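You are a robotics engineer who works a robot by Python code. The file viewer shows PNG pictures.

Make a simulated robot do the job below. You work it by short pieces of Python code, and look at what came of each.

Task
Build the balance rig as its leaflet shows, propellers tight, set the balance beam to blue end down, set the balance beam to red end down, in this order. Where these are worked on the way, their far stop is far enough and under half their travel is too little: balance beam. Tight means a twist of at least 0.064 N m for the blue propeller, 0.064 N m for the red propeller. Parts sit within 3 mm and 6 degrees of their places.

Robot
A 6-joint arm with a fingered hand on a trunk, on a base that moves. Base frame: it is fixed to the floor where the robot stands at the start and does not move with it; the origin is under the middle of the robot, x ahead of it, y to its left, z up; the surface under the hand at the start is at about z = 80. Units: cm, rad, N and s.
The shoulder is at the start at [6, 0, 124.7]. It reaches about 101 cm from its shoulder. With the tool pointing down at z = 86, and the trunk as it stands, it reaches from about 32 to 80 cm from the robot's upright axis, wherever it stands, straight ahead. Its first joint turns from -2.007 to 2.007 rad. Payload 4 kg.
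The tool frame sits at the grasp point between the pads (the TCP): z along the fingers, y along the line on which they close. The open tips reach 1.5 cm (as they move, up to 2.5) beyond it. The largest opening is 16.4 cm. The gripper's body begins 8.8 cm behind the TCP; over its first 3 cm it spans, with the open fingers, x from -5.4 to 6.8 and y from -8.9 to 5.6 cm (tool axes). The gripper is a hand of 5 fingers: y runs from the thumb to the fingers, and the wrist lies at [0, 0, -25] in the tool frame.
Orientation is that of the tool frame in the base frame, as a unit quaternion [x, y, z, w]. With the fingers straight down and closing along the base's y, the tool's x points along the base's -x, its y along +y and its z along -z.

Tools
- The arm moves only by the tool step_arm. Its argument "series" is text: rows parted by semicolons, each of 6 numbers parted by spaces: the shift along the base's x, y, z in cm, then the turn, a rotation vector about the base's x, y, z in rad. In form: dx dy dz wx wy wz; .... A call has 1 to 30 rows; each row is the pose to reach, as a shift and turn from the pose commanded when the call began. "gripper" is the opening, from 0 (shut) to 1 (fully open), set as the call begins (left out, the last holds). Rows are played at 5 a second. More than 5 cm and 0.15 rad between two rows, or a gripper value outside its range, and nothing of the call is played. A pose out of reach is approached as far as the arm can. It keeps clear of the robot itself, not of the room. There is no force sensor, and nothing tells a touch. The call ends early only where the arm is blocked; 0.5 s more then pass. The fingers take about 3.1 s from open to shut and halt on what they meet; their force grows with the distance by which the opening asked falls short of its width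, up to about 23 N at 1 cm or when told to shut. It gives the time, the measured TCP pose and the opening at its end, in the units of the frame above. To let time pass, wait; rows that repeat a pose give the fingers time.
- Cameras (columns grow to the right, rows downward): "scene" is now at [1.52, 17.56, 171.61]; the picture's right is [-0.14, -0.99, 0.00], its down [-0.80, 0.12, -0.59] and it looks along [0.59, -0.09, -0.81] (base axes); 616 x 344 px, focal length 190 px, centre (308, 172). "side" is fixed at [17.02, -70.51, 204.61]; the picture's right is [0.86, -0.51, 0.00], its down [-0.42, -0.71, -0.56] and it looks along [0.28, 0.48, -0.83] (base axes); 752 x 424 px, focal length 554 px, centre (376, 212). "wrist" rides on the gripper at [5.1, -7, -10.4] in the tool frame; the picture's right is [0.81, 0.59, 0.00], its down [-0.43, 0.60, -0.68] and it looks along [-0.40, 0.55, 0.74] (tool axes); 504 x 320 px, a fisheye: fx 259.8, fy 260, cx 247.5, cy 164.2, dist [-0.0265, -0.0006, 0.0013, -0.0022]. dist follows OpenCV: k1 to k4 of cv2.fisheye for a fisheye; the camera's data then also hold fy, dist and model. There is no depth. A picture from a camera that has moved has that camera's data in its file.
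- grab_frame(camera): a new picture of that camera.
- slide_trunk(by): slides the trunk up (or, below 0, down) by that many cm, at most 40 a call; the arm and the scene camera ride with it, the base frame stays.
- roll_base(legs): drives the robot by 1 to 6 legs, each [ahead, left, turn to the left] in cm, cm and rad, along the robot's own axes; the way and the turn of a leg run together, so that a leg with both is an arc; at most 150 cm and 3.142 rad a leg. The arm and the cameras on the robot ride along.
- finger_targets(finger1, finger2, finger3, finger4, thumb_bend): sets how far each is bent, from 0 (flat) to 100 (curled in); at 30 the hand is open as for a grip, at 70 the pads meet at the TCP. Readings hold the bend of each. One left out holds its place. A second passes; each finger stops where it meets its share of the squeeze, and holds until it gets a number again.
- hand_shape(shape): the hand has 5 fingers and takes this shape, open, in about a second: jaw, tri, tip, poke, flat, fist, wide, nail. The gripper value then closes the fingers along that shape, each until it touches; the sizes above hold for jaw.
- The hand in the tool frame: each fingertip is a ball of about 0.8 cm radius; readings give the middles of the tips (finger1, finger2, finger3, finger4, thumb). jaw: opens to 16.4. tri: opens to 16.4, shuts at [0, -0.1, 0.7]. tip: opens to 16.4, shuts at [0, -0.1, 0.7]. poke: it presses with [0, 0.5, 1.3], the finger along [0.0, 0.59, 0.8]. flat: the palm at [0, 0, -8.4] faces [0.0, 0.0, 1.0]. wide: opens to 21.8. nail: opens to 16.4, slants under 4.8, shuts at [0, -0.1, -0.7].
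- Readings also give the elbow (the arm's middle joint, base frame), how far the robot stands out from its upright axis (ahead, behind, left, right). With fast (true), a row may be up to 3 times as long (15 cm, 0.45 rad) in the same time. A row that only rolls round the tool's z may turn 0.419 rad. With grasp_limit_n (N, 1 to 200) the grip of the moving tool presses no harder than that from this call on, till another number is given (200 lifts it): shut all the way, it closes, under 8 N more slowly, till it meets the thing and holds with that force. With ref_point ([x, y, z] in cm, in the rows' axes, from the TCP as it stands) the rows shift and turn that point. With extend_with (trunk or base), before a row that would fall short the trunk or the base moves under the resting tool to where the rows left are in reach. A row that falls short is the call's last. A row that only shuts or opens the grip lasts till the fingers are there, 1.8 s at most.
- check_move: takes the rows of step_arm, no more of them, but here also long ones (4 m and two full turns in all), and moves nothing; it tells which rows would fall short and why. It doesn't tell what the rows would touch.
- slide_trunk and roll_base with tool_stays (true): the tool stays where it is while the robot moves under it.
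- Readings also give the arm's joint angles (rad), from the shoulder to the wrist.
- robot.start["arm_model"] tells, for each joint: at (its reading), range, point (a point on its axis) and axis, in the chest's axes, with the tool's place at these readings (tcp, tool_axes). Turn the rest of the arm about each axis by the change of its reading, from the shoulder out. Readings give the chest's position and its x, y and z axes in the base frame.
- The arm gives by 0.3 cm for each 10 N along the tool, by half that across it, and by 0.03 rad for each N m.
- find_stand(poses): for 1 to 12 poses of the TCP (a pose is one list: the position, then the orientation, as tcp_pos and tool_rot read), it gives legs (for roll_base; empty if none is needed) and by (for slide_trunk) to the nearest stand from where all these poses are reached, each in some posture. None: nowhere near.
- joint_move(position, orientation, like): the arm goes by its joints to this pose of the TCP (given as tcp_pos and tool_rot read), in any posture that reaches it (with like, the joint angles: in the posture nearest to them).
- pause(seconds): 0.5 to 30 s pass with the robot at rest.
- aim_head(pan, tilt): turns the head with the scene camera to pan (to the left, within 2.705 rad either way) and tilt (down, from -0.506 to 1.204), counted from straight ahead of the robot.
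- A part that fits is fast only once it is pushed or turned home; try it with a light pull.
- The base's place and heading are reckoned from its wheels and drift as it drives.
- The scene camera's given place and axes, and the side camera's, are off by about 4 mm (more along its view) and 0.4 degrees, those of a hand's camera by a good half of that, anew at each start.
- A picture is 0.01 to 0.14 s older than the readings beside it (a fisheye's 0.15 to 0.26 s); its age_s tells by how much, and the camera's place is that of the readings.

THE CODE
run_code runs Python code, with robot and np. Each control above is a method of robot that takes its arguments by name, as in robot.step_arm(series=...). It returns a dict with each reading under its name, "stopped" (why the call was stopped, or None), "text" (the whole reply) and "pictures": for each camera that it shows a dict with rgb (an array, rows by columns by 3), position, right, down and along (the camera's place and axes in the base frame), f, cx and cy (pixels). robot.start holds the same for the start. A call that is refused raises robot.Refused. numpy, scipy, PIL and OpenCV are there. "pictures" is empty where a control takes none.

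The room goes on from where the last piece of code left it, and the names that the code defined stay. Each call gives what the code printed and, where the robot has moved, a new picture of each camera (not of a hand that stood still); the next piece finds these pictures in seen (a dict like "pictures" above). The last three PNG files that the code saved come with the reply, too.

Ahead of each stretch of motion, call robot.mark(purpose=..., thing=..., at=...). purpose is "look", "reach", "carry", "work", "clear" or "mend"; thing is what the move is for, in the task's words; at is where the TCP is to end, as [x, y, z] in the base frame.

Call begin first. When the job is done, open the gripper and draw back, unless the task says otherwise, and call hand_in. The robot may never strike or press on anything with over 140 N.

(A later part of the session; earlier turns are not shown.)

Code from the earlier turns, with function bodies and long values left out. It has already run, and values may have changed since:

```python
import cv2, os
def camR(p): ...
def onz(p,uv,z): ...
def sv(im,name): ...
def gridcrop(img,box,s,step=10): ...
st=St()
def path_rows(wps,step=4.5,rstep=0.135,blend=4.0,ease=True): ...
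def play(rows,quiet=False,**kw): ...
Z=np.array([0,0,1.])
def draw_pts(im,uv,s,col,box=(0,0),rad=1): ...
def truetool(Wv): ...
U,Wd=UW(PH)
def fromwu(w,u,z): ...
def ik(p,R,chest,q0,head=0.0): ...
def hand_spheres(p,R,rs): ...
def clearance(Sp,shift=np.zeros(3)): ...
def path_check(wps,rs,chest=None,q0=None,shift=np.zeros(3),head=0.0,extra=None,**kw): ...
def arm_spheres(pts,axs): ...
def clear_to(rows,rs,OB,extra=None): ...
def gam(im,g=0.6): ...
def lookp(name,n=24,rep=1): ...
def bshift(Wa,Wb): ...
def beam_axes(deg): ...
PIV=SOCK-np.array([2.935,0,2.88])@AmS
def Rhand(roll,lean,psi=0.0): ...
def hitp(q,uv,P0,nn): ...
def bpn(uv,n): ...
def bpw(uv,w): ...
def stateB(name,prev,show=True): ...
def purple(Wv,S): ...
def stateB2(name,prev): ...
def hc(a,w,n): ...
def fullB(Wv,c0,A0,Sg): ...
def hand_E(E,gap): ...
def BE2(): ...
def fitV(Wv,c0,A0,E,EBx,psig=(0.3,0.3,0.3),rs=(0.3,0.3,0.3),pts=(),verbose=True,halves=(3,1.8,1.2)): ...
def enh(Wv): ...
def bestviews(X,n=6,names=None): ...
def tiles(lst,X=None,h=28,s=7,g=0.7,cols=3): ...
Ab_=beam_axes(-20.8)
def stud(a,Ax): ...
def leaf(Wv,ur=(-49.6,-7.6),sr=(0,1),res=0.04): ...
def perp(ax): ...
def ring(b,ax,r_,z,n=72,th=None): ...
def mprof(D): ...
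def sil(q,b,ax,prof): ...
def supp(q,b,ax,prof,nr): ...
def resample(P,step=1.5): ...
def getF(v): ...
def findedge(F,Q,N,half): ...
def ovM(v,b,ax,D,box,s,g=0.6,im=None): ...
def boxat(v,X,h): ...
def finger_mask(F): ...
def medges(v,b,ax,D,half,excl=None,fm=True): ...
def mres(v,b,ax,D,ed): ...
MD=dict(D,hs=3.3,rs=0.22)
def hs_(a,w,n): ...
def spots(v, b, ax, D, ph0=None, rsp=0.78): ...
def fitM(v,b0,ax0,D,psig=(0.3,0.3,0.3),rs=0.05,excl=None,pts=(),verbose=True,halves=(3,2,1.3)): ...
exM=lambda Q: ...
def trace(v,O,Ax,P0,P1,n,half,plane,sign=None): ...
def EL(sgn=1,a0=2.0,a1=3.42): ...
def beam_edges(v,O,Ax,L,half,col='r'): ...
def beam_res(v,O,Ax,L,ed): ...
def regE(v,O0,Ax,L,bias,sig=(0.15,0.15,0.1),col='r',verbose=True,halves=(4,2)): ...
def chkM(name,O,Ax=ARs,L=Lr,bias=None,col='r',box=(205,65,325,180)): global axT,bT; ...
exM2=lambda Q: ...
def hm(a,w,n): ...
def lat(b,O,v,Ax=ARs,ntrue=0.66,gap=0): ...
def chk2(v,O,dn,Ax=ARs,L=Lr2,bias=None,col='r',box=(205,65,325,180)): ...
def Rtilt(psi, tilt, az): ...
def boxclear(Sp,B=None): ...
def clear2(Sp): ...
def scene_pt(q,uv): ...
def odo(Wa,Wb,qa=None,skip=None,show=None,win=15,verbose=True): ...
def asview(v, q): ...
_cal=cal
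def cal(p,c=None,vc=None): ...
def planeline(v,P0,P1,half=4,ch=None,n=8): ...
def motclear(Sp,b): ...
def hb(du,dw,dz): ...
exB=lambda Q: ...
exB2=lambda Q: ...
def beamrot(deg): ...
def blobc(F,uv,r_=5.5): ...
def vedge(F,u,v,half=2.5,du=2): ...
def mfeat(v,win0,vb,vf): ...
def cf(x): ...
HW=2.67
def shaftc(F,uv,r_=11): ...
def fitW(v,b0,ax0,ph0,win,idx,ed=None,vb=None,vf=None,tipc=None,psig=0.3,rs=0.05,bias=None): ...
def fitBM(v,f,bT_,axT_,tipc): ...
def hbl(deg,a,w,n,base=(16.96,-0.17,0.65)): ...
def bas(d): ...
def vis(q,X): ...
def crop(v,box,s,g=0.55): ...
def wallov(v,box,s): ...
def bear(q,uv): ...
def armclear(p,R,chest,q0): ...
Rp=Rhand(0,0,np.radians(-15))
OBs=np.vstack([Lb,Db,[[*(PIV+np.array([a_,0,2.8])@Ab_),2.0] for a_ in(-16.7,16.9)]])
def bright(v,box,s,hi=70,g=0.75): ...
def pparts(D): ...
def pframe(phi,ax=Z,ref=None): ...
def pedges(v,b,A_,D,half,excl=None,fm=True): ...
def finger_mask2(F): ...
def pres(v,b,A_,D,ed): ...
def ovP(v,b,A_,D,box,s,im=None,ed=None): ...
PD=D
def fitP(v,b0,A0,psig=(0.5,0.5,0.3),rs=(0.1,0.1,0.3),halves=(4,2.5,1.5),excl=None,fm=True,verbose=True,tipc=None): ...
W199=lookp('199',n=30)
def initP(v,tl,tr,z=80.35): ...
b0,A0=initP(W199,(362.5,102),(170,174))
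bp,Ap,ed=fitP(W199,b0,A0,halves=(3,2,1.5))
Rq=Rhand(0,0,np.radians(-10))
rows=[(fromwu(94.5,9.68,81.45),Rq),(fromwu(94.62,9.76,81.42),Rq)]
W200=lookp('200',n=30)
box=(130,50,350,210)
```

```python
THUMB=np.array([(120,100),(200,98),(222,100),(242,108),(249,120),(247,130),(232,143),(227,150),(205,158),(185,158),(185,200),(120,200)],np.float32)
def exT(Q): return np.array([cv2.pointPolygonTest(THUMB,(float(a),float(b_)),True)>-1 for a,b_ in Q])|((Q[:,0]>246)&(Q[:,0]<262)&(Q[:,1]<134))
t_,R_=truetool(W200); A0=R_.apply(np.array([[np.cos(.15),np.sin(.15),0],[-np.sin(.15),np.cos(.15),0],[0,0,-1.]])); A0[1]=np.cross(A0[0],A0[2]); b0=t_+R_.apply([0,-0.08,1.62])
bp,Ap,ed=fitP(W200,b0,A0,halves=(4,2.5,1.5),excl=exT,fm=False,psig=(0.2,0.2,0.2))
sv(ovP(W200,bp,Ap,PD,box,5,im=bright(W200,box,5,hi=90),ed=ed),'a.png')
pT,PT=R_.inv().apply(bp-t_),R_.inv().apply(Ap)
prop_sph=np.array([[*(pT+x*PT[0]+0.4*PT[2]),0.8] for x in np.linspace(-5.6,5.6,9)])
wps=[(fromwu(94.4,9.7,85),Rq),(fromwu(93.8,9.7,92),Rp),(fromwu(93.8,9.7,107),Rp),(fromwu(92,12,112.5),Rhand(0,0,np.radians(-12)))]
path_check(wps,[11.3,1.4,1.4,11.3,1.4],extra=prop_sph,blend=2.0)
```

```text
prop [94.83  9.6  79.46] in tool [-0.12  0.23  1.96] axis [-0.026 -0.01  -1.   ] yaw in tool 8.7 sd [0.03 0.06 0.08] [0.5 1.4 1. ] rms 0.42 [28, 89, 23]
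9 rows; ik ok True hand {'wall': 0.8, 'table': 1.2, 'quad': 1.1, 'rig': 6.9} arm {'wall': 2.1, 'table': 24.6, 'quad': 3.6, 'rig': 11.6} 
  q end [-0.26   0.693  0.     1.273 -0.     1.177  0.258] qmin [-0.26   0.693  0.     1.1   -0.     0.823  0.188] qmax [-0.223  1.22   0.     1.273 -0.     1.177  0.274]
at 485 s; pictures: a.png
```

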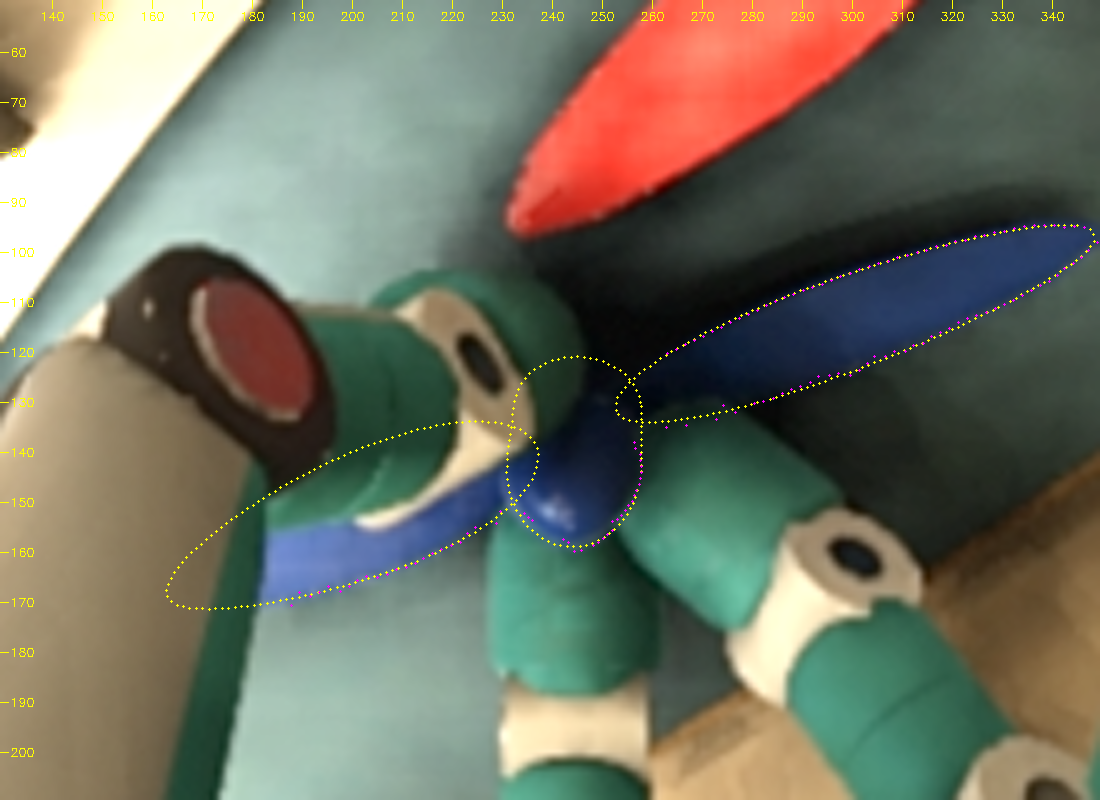

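```python
pT=np.array([0.0,0.03,1.62])
MBp=PIV+np.array([17.05,-0.17,0.85])@Ab_-0.15*Wd-0.3*U
def hp(M,deg,n,psi,off=(0,0)):
    Ax=beam_axes(deg); R=Rhand(deg,0,np.radians(psi)); return (M+np.array([off[0],off[1],n])@Ax-R.apply(pT),R)
w1=[(fromwu(94.4,9.7,85),Rq),(fromwu(93.8,9.7,92),Rp),(fromwu(93.8,9.7,107),Rp),(fromwu(92.5,11,112),Rhand(0,0,np.radians(-12)))]
w2=[(fromwu(86,17,114),Rhand(-2,0,np.radians(20))),(fromwu(76,26,113.5),Rhand(-8,0,np.radians(85))),(fromwu(67,34,109),Rhand(-15,0,np.radians(155))),hp(MBp,-20.8,12,212),hp(MBp,-20.8,5.6,225)]
rows1=path_rows(w1,blend=2.0,step=4.2); _p,_R=st.p.copy(),st.R; st.p,st.R=rows1[-1]; rows2=path_rows(w2,rstep=0.3,step=4.2,blend=3); st.p,st.R=_p,_R
rows=rows1+rows2; qj=np.array(st.last['joint angles']); ch=np.array(st.last['chest position'])
for p,R in rows:
    qj,ok,pts,axs=ik(p,R,ch,qj,0.0); Sp=np.vstack([hand_spheres(p,R,[11.3,1.4,1.4,11.3,1.4]),np.c_[p+R.apply(prop_sph[:,:3]),prop_sph[:,3]]]); c_=clearance(Sp); ca=clearance(arm_spheres(pts,axs))
    print(ok,qj[[3,4,5,6]].round(2),c_['wall'],c_['quad'],ca['quad'],end=' | ')
print(len(rows),clear_to(rows,[11.3,1.4,1.4,11.3,1.4],OBs))
```

```text
True [ 1.1  -0.    0.82  0.19] 0.8 5.1 3.6 | True [ 1.16 -0.    0.85  0.22] 1.0 4.7 6.2 | True [ 1.21 -0.    0.88  0.26] 1.3 2.8 9.0 | True [ 1.24 -0.    0.93  0.27] 1.3 1.2 12.0 | True [ 1.25 -0.    0.98  0.27] 1.3 2.7 15.4 | True [ 1.24 -0.    1.04  0.27] 1.3 2.7 18.9 | True [ 1.23 -0.    1.1   0.27] 1.4 1.8 22.4 | True [ 1.25 -0.    1.15  0.25] 2.3 4.1 25.7 | True [ 1.25 -0.    1.18  0.24] 2.7 5.6 27.2 | True [ 1.32 -0.01  1.16  0.13] 4.6 5.7 27.3 | True [ 1.44 -0.03  1.13 -0.06] 7.3 5.3 27.8 | True [ 1.54 -0.05  1.12 -0.27] 9.9 4.9 28.1 | True [ 1.61 -0.07  1.11 -0.49] 12.4 5.0 28.1 | True [ 1.68 -0.1   1.09 -0.7 ] 12.4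 4.9 28.2 | True [ 1.74 -0.13  1.08 -0.91] 12.8 5.1 28.5 | True [ 1.78 -0.15  1.07 -1.12] 13.9 5.6 28.4 | True [ 1.81 -0.17  1.07 -1.34] 15.8 4.9 27.9 | True [ 1.84 -0.19  1.07 -1.55] 18.5 4.6 27.5 | True [ 1.87 -0.22  1.06 -1.76] 22.2 6.7 27.4 | True [ 1.88 -0.23  1.05 -1.97] 26.6 9.4 26.9 | True [ 1.87 -0.24  1.04 -2.19] 27.2 13.0 25.7 | True [ 1.85 -0.25  1.03 -2.4 ] 27.9 13.6 25.2 | True [ 1.83 -0.26  1.   -2.61] 29.1 11.2 25.0 | True [ 1.86 -0.28  0.92 -2.76] 29.5 8.3 23.0 | True [ 1.87 -0.3   0.88 -2.82] 29.5 7.0 22.1 | 25 [23.7 23.7 24.4 25.3 24.9 25.  25.5 26.  26.4 26.3 26.  23.9 21.3 19.7 18.6 17.9 17.3 16.9 16.  14.9 12.7 10.1  7.5  3.5  1.7]
at 485 s; pictures: none, as the robot has not moved
```

```python
robot.mark(purpose='carry',thing='blue propeller',at=hp(MBp,-20.8,3.3,225)[0].round(1).tolist())
r=play(rows1); 
if not r['stopped']: r=play(rows2,fast=True)
W201=lookp('201',n=30); print(W201['tips'].round(2).tolist())
box=(130,40,370,200); im=gridcrop(gam(W201['rgb'],0.55),box,5,10); ovM(W201,MBp,Ab_[2],MD,box,5,im=im); sv(im,'a.png')
```

```text
t 487.4 tcp [87.59, 30.28, 112.04] rot [0.704, 0.71, -0.002, 0.001] open 1.02 stopped None
  err [-0.555  0.151  0.04 ] rot err(mrad) [-4.244  1.411  6.926] joints [-0.257, 0.693, 0.0, 1.278, -0.002, 1.173, 0.241]
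  bend [27.0, 68.0, 68.0, 27.0, 67.0] tips [[8.93, -2.94, 0.45], [0.67, 0.9, 0.65], [-0.67, 1.0, 0.6], [-8.86, -2.93, 0.48], [0.04, -1.37, 0.56]]
t 491.0 tcp [50.1, 51.25, 94.07] rot [0.943, -0.279, 0.084, 0.161] open 1.02 stopped None
  err [-0.536  0.221  0.076] rot err(mrad) [-3.337  5.442 -2.023] joints [-1.105, 0.695, 0.0, 1.869, -0.29, 0.888, -2.822]
  bend [27.0, 68.0, 68.0, 27.0, 67.0] tips [[8.93, -2.94, 0.45], [0.67, 0.9, 0.65], [-0.74, 0.91, 0.56], [-8.86, -2.93, 0.48], [0.04, -1.37, 0.56]]
camtool err [-0.522  0.344  0.177] [-1.397  2.356  9.32 ]
t 491.5 err [-0.49  0.18  0.1 ] in beam [ 0.23 -0.44  0.19] bend [27.0, 68.0, 68.0, 27.0, 67.0] open 1.02
[[8.93, -2.94, 0.45], [0.67, 0.9, 0.65], [-0.74, 0.91, 0.56], [-8.86, -2.93, 0.48], [0.04, -1.37, 0.56]]
at 492 s; pictures: scene, wrist, side, a.png
```

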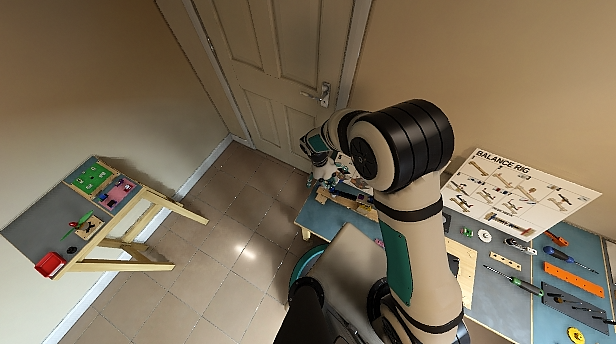

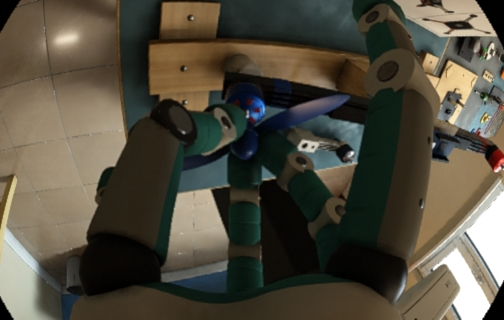

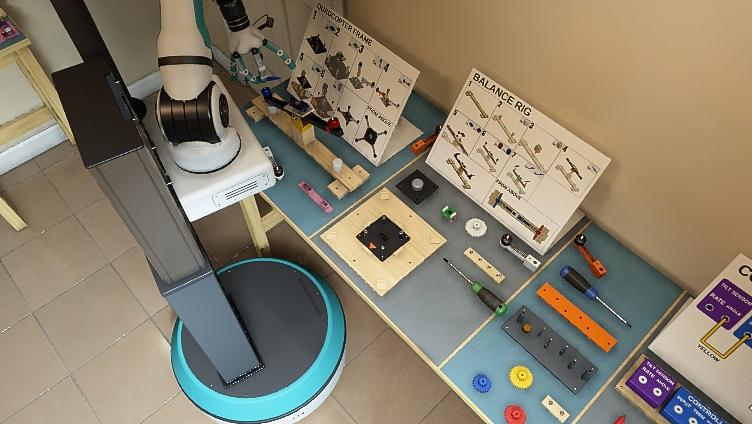

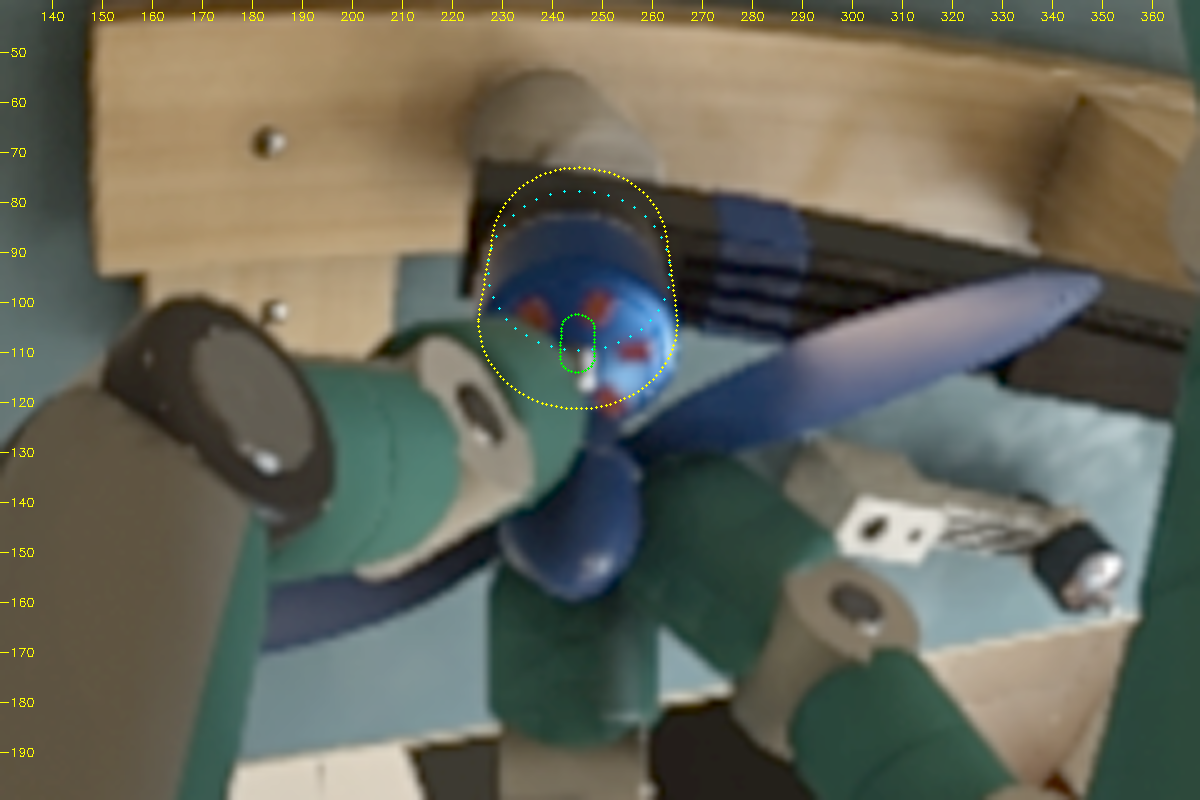

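```python
DB=-19.7; AB=beam_axes(DB)
M0=MBp+0.4*Ab_[2]-0.2*Wd
exm=lambda Q:exT(Q)|(Q[:,1]>118)|((Q[:,1]<82)&(Q[:,0]>236)&(Q[:,0]<256)&False)
win=np.array([blobc(W201['F'],np.array(x),r_=4.5) for x in [(249,101),(256.3,109.8),(236,101.3)]]); print(win)
e1,e2=perp(AB[2]); P=np.array([hitp(cal(W201),u,M0+HW*AB[2],AB[2]) for u in win])-M0; ang=np.arctan2(P@e2,P@e1); idx2=np.round(((ang-ang[0]+np.pi)%(2*np.pi)-np.pi)/(np.pi/3)).astype(int); print(np.degrees(ang),idx2)
Mb=M0
for half in (3,2,1.3):
    ed=medges(W201,Mb,AB[2],MD,half,exm,fm=False); Mb,Bb,dp,_=fitW(W201,Mb,AB[2],ang[0],win[:2],idx2[:2],ed=ed,rs=0.01,psig=0.2)
print('motor rel guess',((Mb-MBp)@AB.T).round(2))
t_,R_=truetool(W201); bp,Ap,edp=fitP(W201,t_+R_.apply(pT),R_.apply(PT),halves=(3,2,1.3),excl=exT,fm=False,psig=(0.2,0.2,0.01),tipc=None)
box=(200,65,300,170); im=gridcrop(gam(W201['rgb'],0.5),box,10,10); ovM(W201,Mb,Bb[2],MD,box,10,im=im); draw_pts(im,ed['E'],10,(255,0,255),box,2); ovP(W201,bp,Ap,PD,box,10,im=im); sv(im,'a.png')
print('prop rel motor',((bp-Mb)@AB.T).round(2),'prop axis',(Ap[2]@AB.T).round(3))
```

```text
[[248.752 101.201]
 [256.561 109.807]
 [236.281 102.779]]
[ -96.456 -158.529  -41.36 ] [ 0 -1  1]
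bottom in tool [-0.176  0.086  6.802] axis [ 0.011  0.007 -1.   ] turn [ 0.1  0.4 -6.7] sd [0.01 0.05 0.1 ] [0.5 0.4 1.3] {'win': [-0.0, -0.0, -0.2, 0.1]}
bottom in tool [-0.192  0.064  6.799] axis [ 0.018  0.016 -1.   ] turn [ 0.  -0.2 -6.7] sd [0.01 0.06 0.11] [0.5 0.5 1.2] {'win': [0.0, -0.0, -0.2, 0.0]}
bottom in tool [-0.186  0.054  6.763] axis [ 0.019  0.016 -1.   ] turn [ 0.1 -0.3 -6.4] sd [0.01 0.06 0.11] [0.5 0.5 1.2] {'win': [-0.0, -0.0, -0.2, 0.0]}
motor rel guess [ 0.12 -0.14  0.45]
prop [60.19 38.75 92.46] in tool [-0.04 -0.02  1.62] axis [ 0.03   0.021 -0.999] yaw in tool 11.4 sd [0.01 0.01 0.01] [0.4 0.4 0.3] rms 0.27 [34, 89, 24]
prop rel motor [0.05 0.16 5.14] prop axis [-0.016  0.006  1.   ]
at 492 s; pictures: a.png
```

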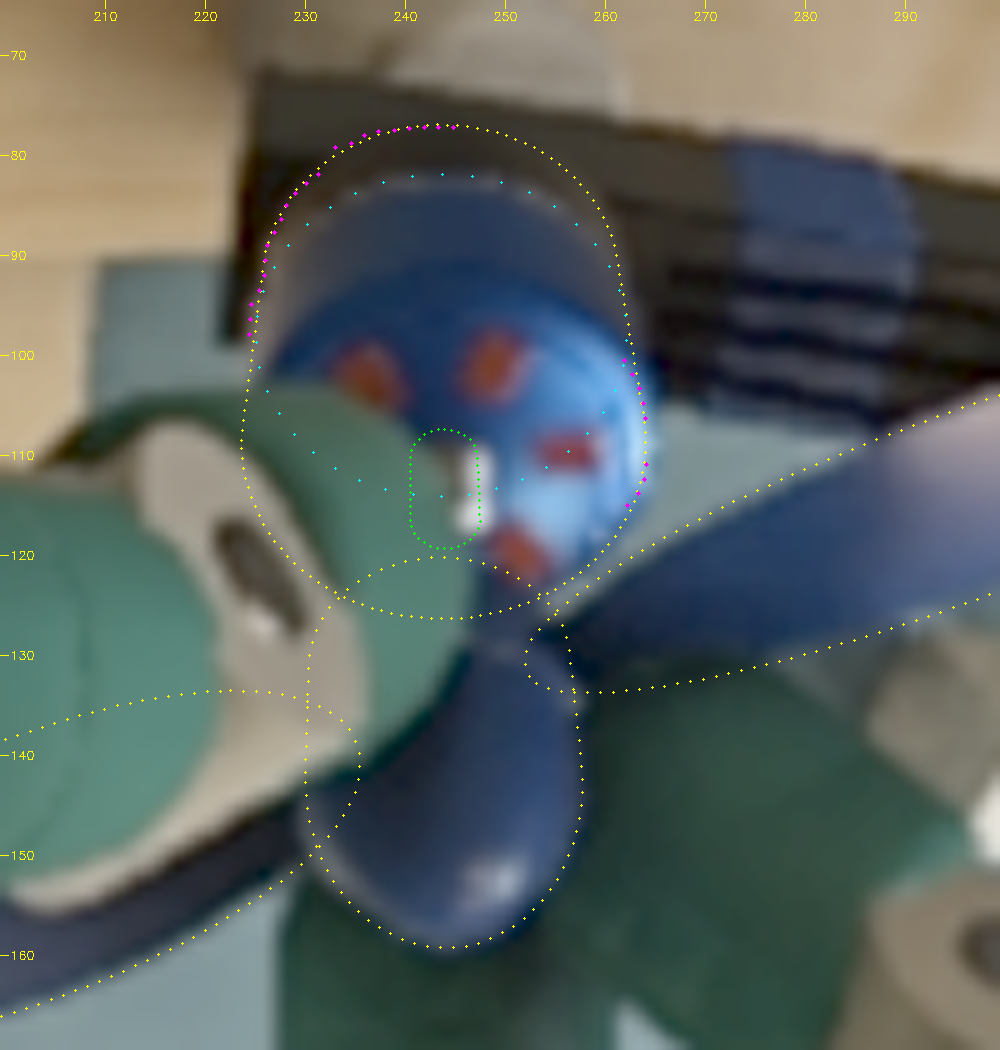

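```python
q=cal(W201); Mb=Mb+0.045*q['right']; pT=R_.inv().apply(bp-t_); PT=R_.inv().apply(Ap)
robot.mark(purpose='carry',thing='blue propeller',at=hp(Mb,DB,3.3,225)[0].round(1).tolist())
r=play([hp(Mb,DB,4.6,225),hp(Mb,DB,4.1,225),hp(Mb,DB,3.75,225)])
W202=lookp('202',n=30); print(W202['tips'].round(2).tolist())
Q202=odo(W201,W202,show='b.png'); V202=asview(W202,Q202)
t_,R_=truetool(W202); bp,Ap,edp=fitP(W202,t_+R_.apply(pT),R_.apply(PT),halves=(2,1.3),excl=exT,fm=False,psig=(0.2,0.2,0.01))
def viaodo(v,Q,X):
    qc=_cal(v); return Q['position']+(camR(Q).T@camR(qc))@(X-qc['position'])
print('prop rel motor (odo)',((viaodo(W202,Q202,bp)-Mb)@AB.T).round(2))
im=gridcrop(gam(W202['rgb'],0.5),box,10,10); ovM(V202,Mb,AB[2],MD,box,10,im=im); ovP(W202,bp,Ap,PD,box,10,im=im); sv(im,'a.png')
```

```text
t 492.5 tcp [50.12, 50.47, 93.01] rot [0.946, -0.275, 0.08, 0.153] open 1.02 stopped None
  err [-0.497  0.05   0.282] rot err(mrad) [-4.515  6.226  7.373] joints [-1.094, 0.7, 0.0, 1.895, -0.293, 0.836, -2.831]
  bend [27.0, 68.0, 68.0, 27.0, 67.0] tips [[8.93, -2.94, 0.45], [0.67, 0.9, 0.65], [-0.74, 0.91, 0.56], [-8.86, -2.93, 0.48], [0.04, -1.37, 0.56]]
camtool err [-0.484  0.2    0.34 ] [-3.796  4.089  9.759]
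t 493.0 err [-0.5   0.06  0.29] in beam [ 0.05 -0.47  0.33] bend [27.0, 68.0, 68.0, 27.0, 67.0] open 1.02
[[8.93, -2.94, 0.45], [0.67, 0.9, 0.65], [-0.74, 0.91, 0.56], [-8.86, -2.93, 0.48], [0.04, -1.37, 0.56]]
odo inl 42 / 101 corr [ 0.063 -0.087  0.072] [1.  0.8 2.8] sd [0.037 0.016 0.03 ]
prop [60.04 38.19 91.19] in tool [-0.04 -0.02  1.62] axis [ 0.027  0.019 -0.999] yaw in tool 11.3 sd [0.01 0.01 0.01] [0.4 0.5 0.3] rms 0.33 [36, 85, 24]
prop rel motor (odo) [-0.13  0.05  3.78]
at 493 s; pictures: scene, wrist, side, b.png, a.png
```

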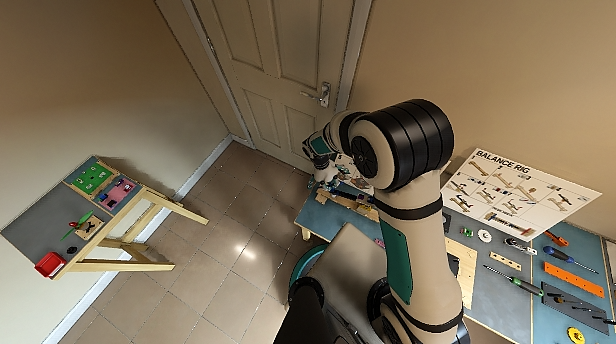

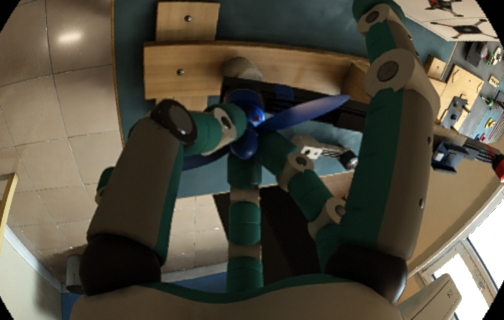

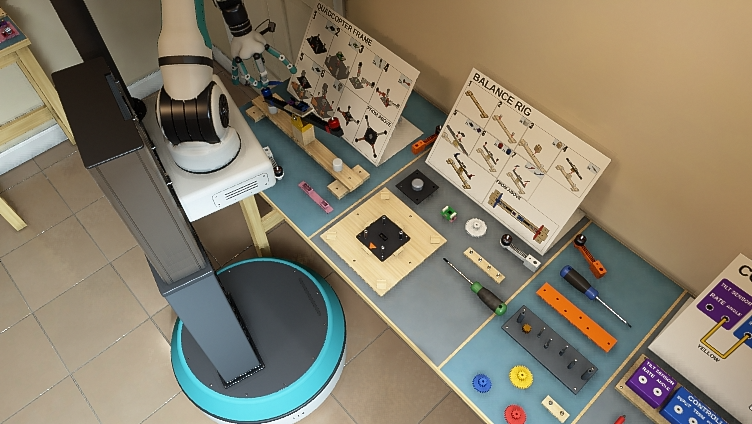

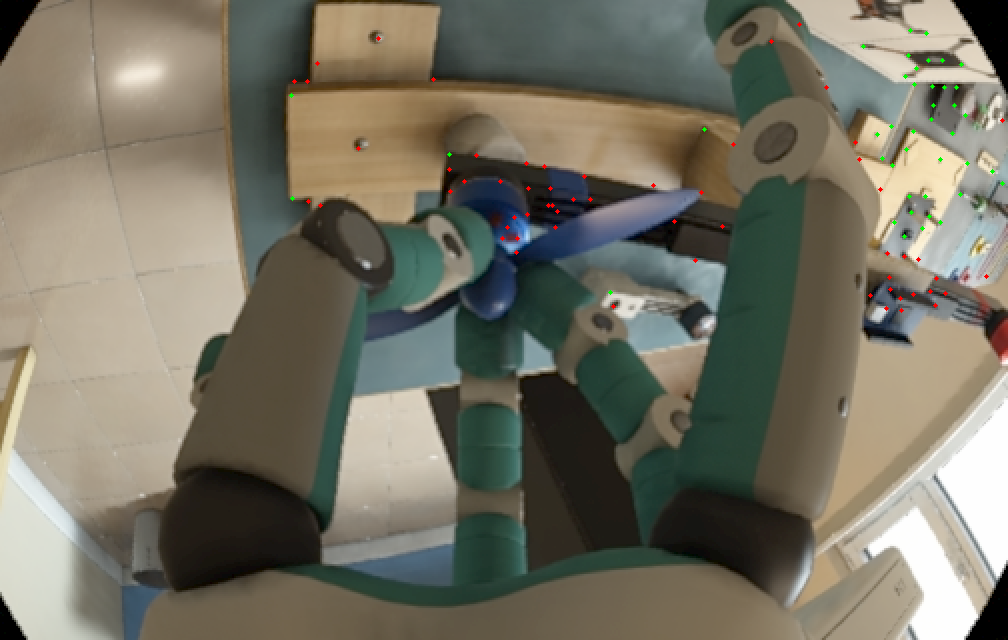

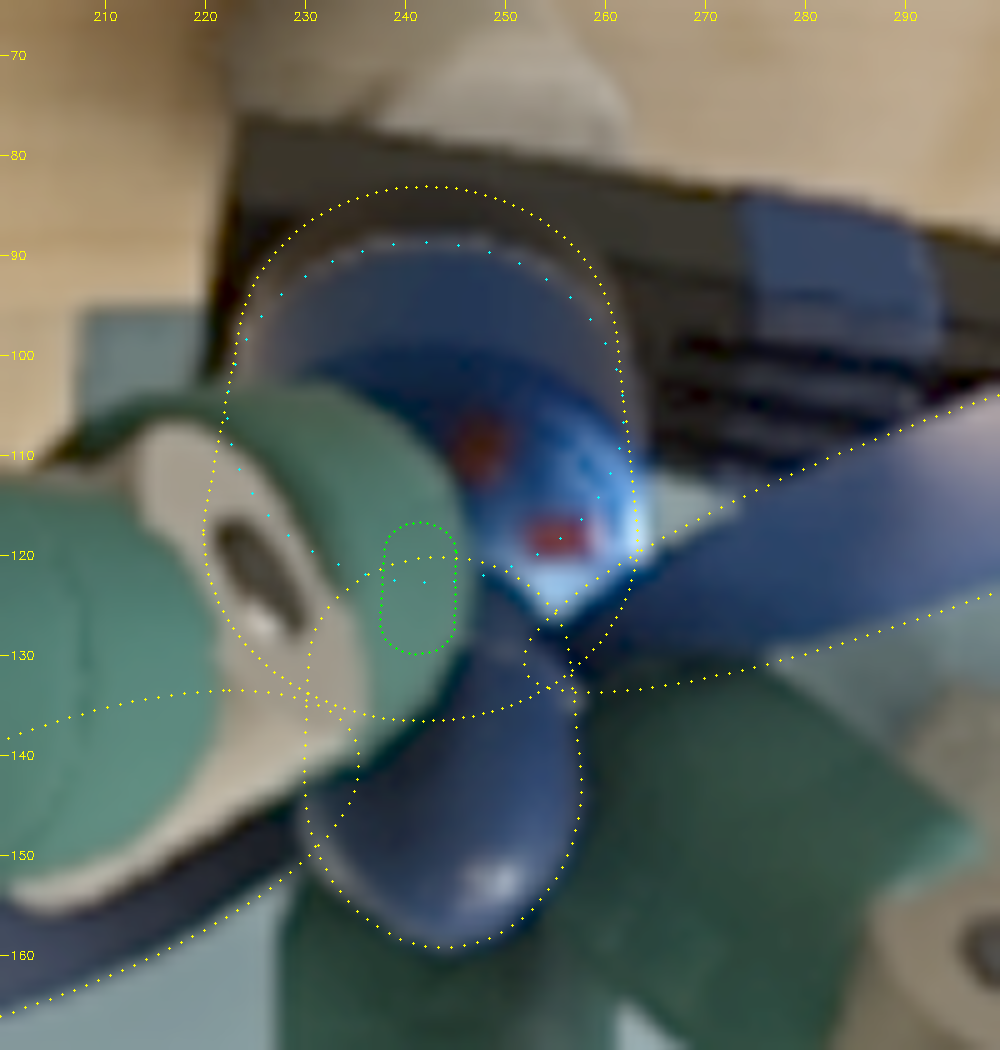

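```python
robot.mark(purpose='work',thing='blue propeller',at=hp(Mb,DB,3.0,225)[0].round(1).tolist())
Mc=Mb+0.07*AB[0]
r=play([hp(Mc,DB,3.45,225),hp(Mc,DB,3.2,225),hp(Mc,DB,3.0,225)])
W203=lookp('203',n=30); print((W203['err']@AB.T).round(2),W203['tips'].round(2).tolist())
Q203=odo(W202,W203,Q202); V203=asview(W203,Q203)
t_,R_=truetool(W203); bp,Ap,edp=fitP(W203,t_+R_.apply(pT),R_.apply(PT),halves=(2,1.3),excl=exT,fm=False,psig=(0.05,0.05,0.3))
print('prop rel motor (odo)',((viaodo(W203,Q203,bp)-Mb)@AB.T).round(2))
TP={'corner':(223.5,77),'band':(292,87),'boundary':(243,88.5),'win':(255,118.5),'dome':(248,153),'tip':(348,97),'screw':(180.5,72)}; bshift(W202,W203)
im=gridcrop(gam(W203['rgb'],0.5),box,10,10); ovM(V203,Mb,AB[2],MD,box,10,im=im); ovP(W203,bp,Ap,PD,box,10,im=im); sv(im,'a.png')
```

```text
t 493.9 tcp [50.17, 50.34, 92.23] rot [0.946, -0.275, 0.08, 0.153] open 1.02 stopped None
  err [-0.486  0.103  0.231] rot err(mrad) [-4.515  6.226  7.373] joints [-1.093, 0.716, 0.0, 1.897, -0.298, 0.82, -2.827]
  bend [27.0, 68.0, 68.0, 27.0, 67.0] tips [[8.93, -2.94, 0.45], [0.67, 0.9, 0.65], [-0.74, 0.91, 0.56], [-8.86, -2.93, 0.48], [0.04, -1.37, 0.56]]
camtool err [-0.621  0.24   0.23 ] [-4.488  4.835  6.466]
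t 494.4 err [-0.48  0.1   0.25] in beam [ 0.1  -0.44  0.31] bend [27.0, 68.0, 68.0, 27.0, 67.0] open 1.02
[ 0.1  -0.44  0.3 ] [[8.93, -2.94, 0.45], [0.67, 0.9, 0.65], [-0.74, 0.91, 0.56], [-8.86, -2.93, 0.48], [0.04, -1.37, 0.56]]
odo inl 57 / 112 corr [-0.023 -0.084 -0.047] [ 0.7 -0.9  6. ] sd [0.021 0.01  0.022]
prop [60.01 37.97 90.42] in tool [-0.05  0.01  1.67] axis [ 0.01   0.016 -1.   ] yaw in tool 10.7 sd [0.01 0.04 0.05] [0.4 0.8 0.6] rms 0.32 [34, 88, 24]
prop rel motor (odo) [-0.05 -0.03  2.86]
{'corner': ([0.25, 3.75], 0.99), 'band': ([2.75, 4.25], 0.99), 'boundary': ([0.25, 4.88], 0.99), 'win': ([5.0, -5.0], 0.65), 'dome': ([0.0, 0.0], 1.0), 'tip': ([-3.25, 2.38], 0.83), 'screw': ([-1.88, 3.62], 0.94)}
at 494 s; pictures: scene, wrist, side, a.png
```

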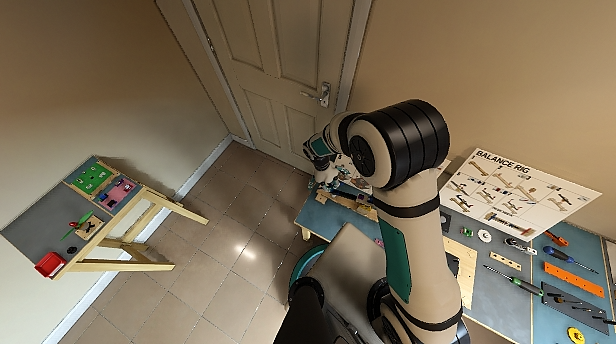

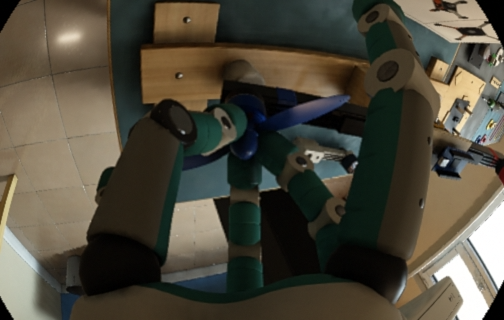

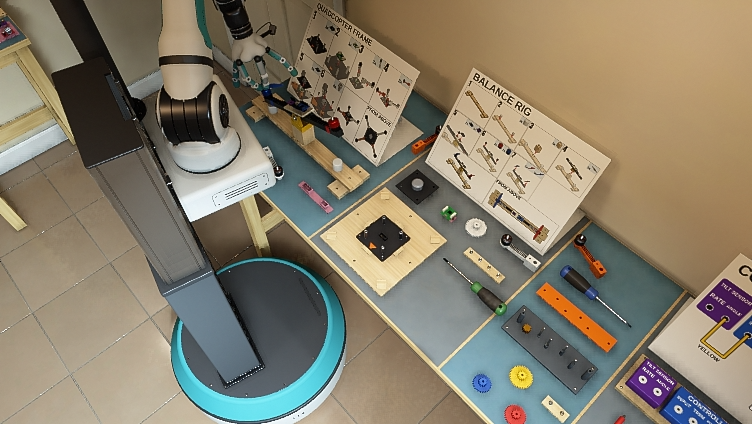

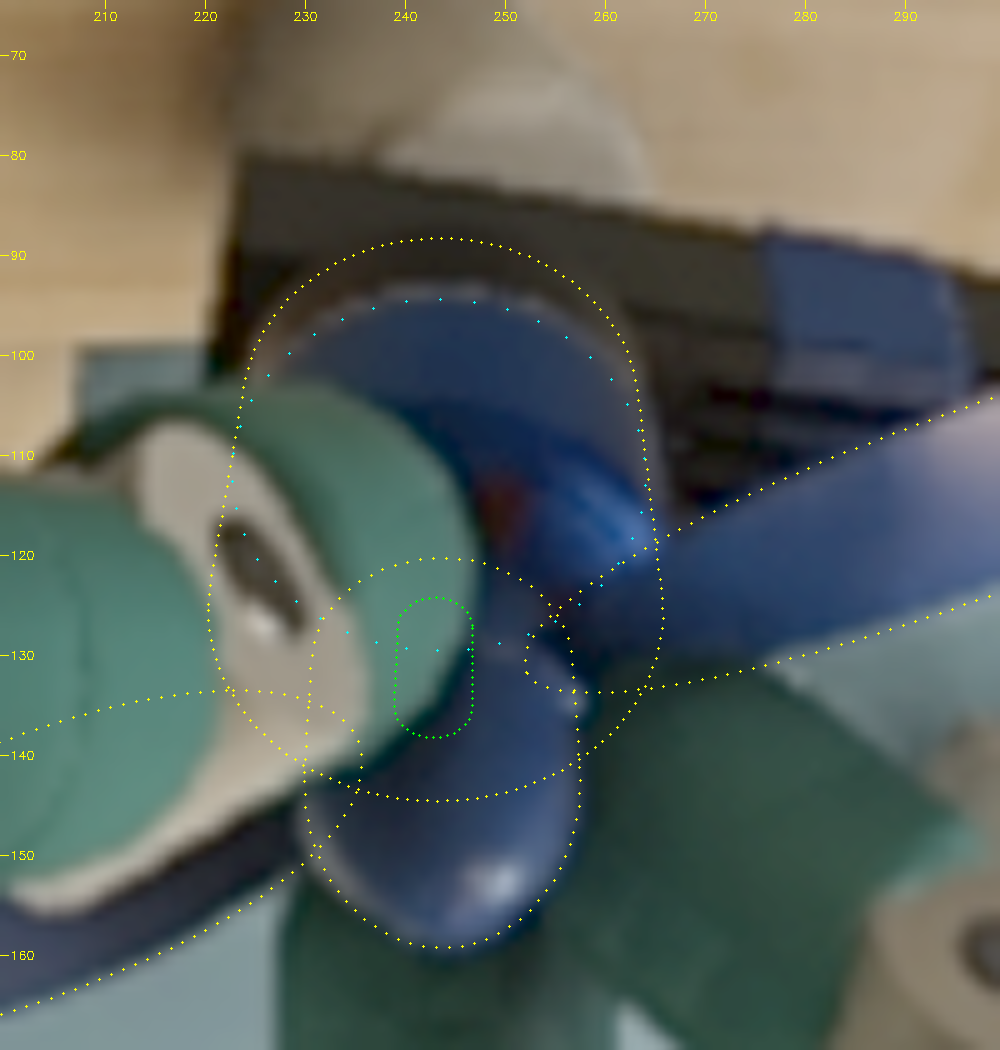

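```python
r=play([hp(Mc,DB,2.82,225),hp(Mc,DB,2.65,225)])
W204=lookp('204',n=30); print((W204['err']@AB.T).round(2),W204['tips'].round(2).tolist())
Q204=odo(W203,W204,Q203); V204=asview(W204,Q204)
t_,R_=truetool(W204); bp,Ap,edp=fitP(W204,t_+R_.apply(pT),R_.apply(PT),halves=(2,1.3),excl=exT,fm=False,psig=(0.05,0.05,0.3))
print('prop rel motor (odo)',((viaodo(W204,Q204,bp)-Mb)@AB.T).round(2))
TP={'corner':(223.7,80.7),'band':(294.7,91.3),'boundary':(243,93.4),'dome':(248,153),'dome2':(233,150),'tip':(347,97),'screw':(178.6,75.6)}; bshift(W203,W204)
im=gridcrop(gam(W204['rgb'],0.5),box,10,10); ovM(V204,Mb,AB[2],MD,box,10,im=im); ovP(W204,bp,Ap,PD,box,10,im=im); sv(im,'a.png')
```

```text
t 495.1 tcp [49.95, 50.3, 91.92] rot [0.946, -0.275, 0.08, 0.152] open 1.14 stopped None
  err [-0.73   0.178  0.251] rot err(mrad) [-2.626  5.669  7.538] joints [-1.093, 0.719, 0.0, 1.899, -0.3, 0.815, -2.824]
  bend [27.0, 69.0, 68.0, 27.0, 67.0] tips [[8.93, -2.94, 0.45], [0.67, 0.9, 0.65], [-0.65, 0.98, 0.57], [-8.86, -2.93, 0.48], [0.04, -1.37, 0.56]]
camtool err [-0.644  0.215  0.374] [-6.184  4.077  7.165]
t 495.6 err [-0.73  0.18  0.25] in beam [ 0.22 -0.68  0.35] bend [27.0, 69.0, 68.0, 27.0, 67.0] open 1.14
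[ 0.22 -0.68  0.35] [[8.93, -2.94, 0.45], [0.67, 0.9, 0.65], [-0.65, 0.98, 0.57], [-8.86, -2.93, 0.48], [0.04, -1.37, 0.56]]
odo inl 74 / 125 corr [-0.134 -0.032  0.041] [ 2.5 -3.   5.8] sd [0.021 0.008 0.016]
prop [59.98 37.83 90.13] in tool [-0.04  0.05  1.64] axis [-0.  0. -1.] yaw in tool 11.1 sd [0.02 0.04 0.06] [0.4 0.7 0.5] rms 0.27 [34, 44, 24]
prop rel motor (odo) [-0.02 -0.13  2.63]
{'corner': ([0.25, 0.62], 1.0), 'band': ([1.0, 0.88], 0.99), 'boundary': ([-0.75, 1.25], 0.99), 'dome': ([-0.25, 0.88], 0.99), 'dome2': ([0.25, 1.12], 0.93), 'tip': ([1.88, 2.0], 0.93), 'screw': ([0.25, 0.5], 0.86)}
at 496 s; pictures: scene, wrist, side, a.png
```

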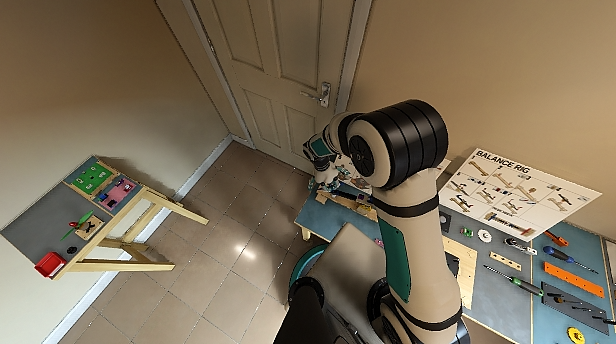

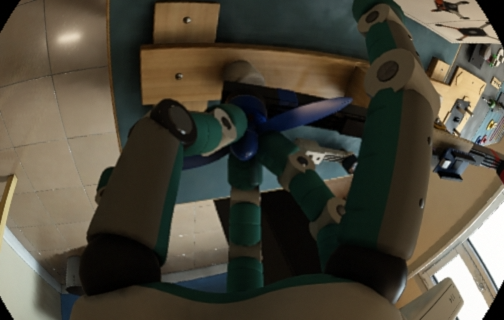

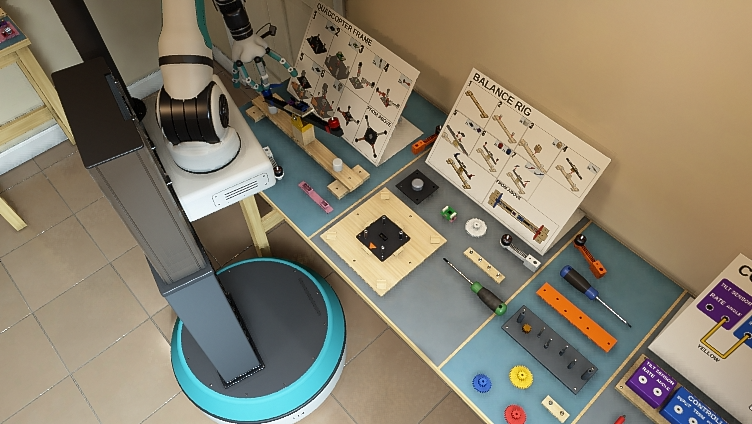

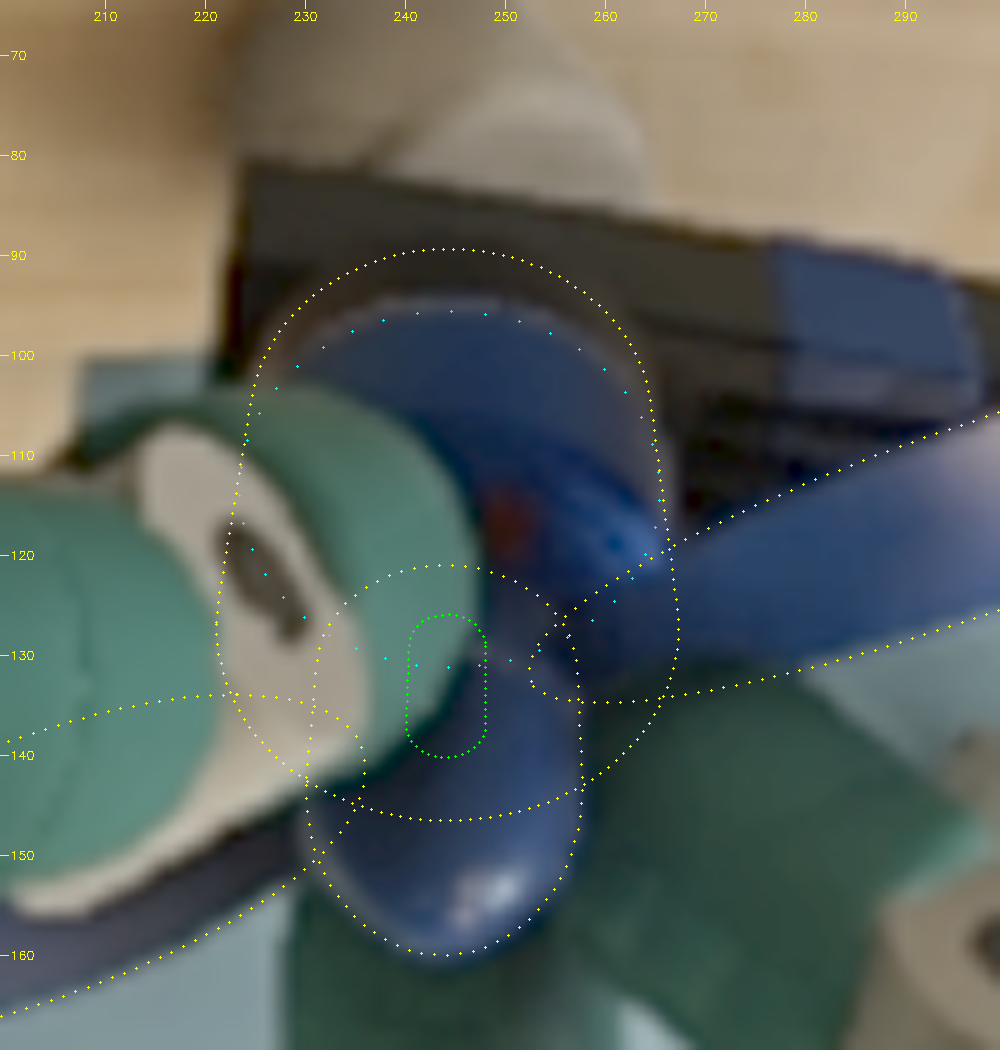

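```python
def turn(M,deg,n0,n1,ps0,ps1,step=22,**kw):
    k=max(int(np.ceil(abs(ps1-ps0)/step)),1); Ax=beam_axes(deg); rows=[]
    for t in np.arange(1,k+1)/k:
        R=Rhand(deg,0,np.radians(ps0+(ps1-ps0)*t)); rows.append((M+(n0+(n1-n0)*t+1.62)*Ax[2],R))
    return rows
Mc=st.p-(2.65+1.62)*AB[2]-0.1*AB[1]; print(((Mc-Mb)@AB.T).round(2))
r=play([(Mc+(2.5+1.62)*AB[2],st.R)])
r=play(turn(Mc,DB,2.5,2.5,225,135))
W205=lookp('205',n=30); print((W205['err']@AB.T).round(2),W205['tips'].round(2).tolist())
t_,R_=truetool(W205); bp,Ap,edp=fitP(W205,t_+R_.apply(pT),R_.apply(PT),halves=(4,2,1.3),excl=exT,fm=False,psig=(0.05,0.05,0.3))
box=(170,65,320,175); im=gridcrop(gam(W205['rgb'],0.5),box,8,10); ovM(W205,Mb,AB[2],MD,box,8,im=im); ovP(W205,bp,Ap,PD,box,8,im=im); sv(im,'a.png')
```

```text
[ 0.03 -0.09  0.  ]
t 495.9 tcp [49.92, 50.3, 91.87] rot [0.946, -0.275, 0.08, 0.152] open 1.14 stopped None
  err [-0.673  0.249  0.342] rot err(mrad) [-2.626  5.669  7.538] joints [-1.093, 0.721, 0.0, 1.899, -0.3, 0.813, -2.824]
  bend [27.0, 68.0, 68.0, 27.0, 67.0] tips [[8.93, -2.94, 0.45], [0.81, 0.84, 0.65], [-0.65, 0.98, 0.57], [-8.86, -2.93, 0.48], [0.04, -1.37, 0.56]]
t 497.3 tcp [50.16, 50.31, 91.81] rot [-0.473, 0.865, -0.161, -0.047] open 1.17 stopped None
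  err [-0.433  0.259  0.282] rot err(mrad) [6.725 1.129 4.455] joints [-1.091, 0.716, 0.0, 1.906, -0.3, 0.801, -1.248]
  bend [27.0, 68.0, 68.0, 27.0, 67.0] tips [[8.93, -2.94, 0.45], [0.75, 1.03, 0.67], [-0.65, 0.98, 0.57], [-8.86, -2.93, 0.48], [-0.02, -1.24, 0.6]]
camtool err [-0.419  0.43   0.379] [4.868 2.192 5.366]
t 497.8 err [-0.44  0.26  0.28] in beam [ 0.22 -0.38  0.39] bend [27.0, 68.0, 68.0, 27.0, 67.0] open 1.17
[ 0.23 -0.38  0.38] [[8.93, -2.94, 0.45], [0.75, 1.03, 0.67], [-0.65, 0.98, 0.57], [-8.86, -2.93, 0.48], [-0.02, -1.24, 0.6]]
prop [59.87 37.99 89.75] in tool [-0.12  0.24  1.79] axis [ 0.005 -0.002 -1.   ] yaw in tool 12.3 sd [0.02 0.05 0.06] [0.4 0.9 0.7] rms 0.41 [37, 85, 25]
at 498 s; pictures: scene, wrist, side, a.png
```

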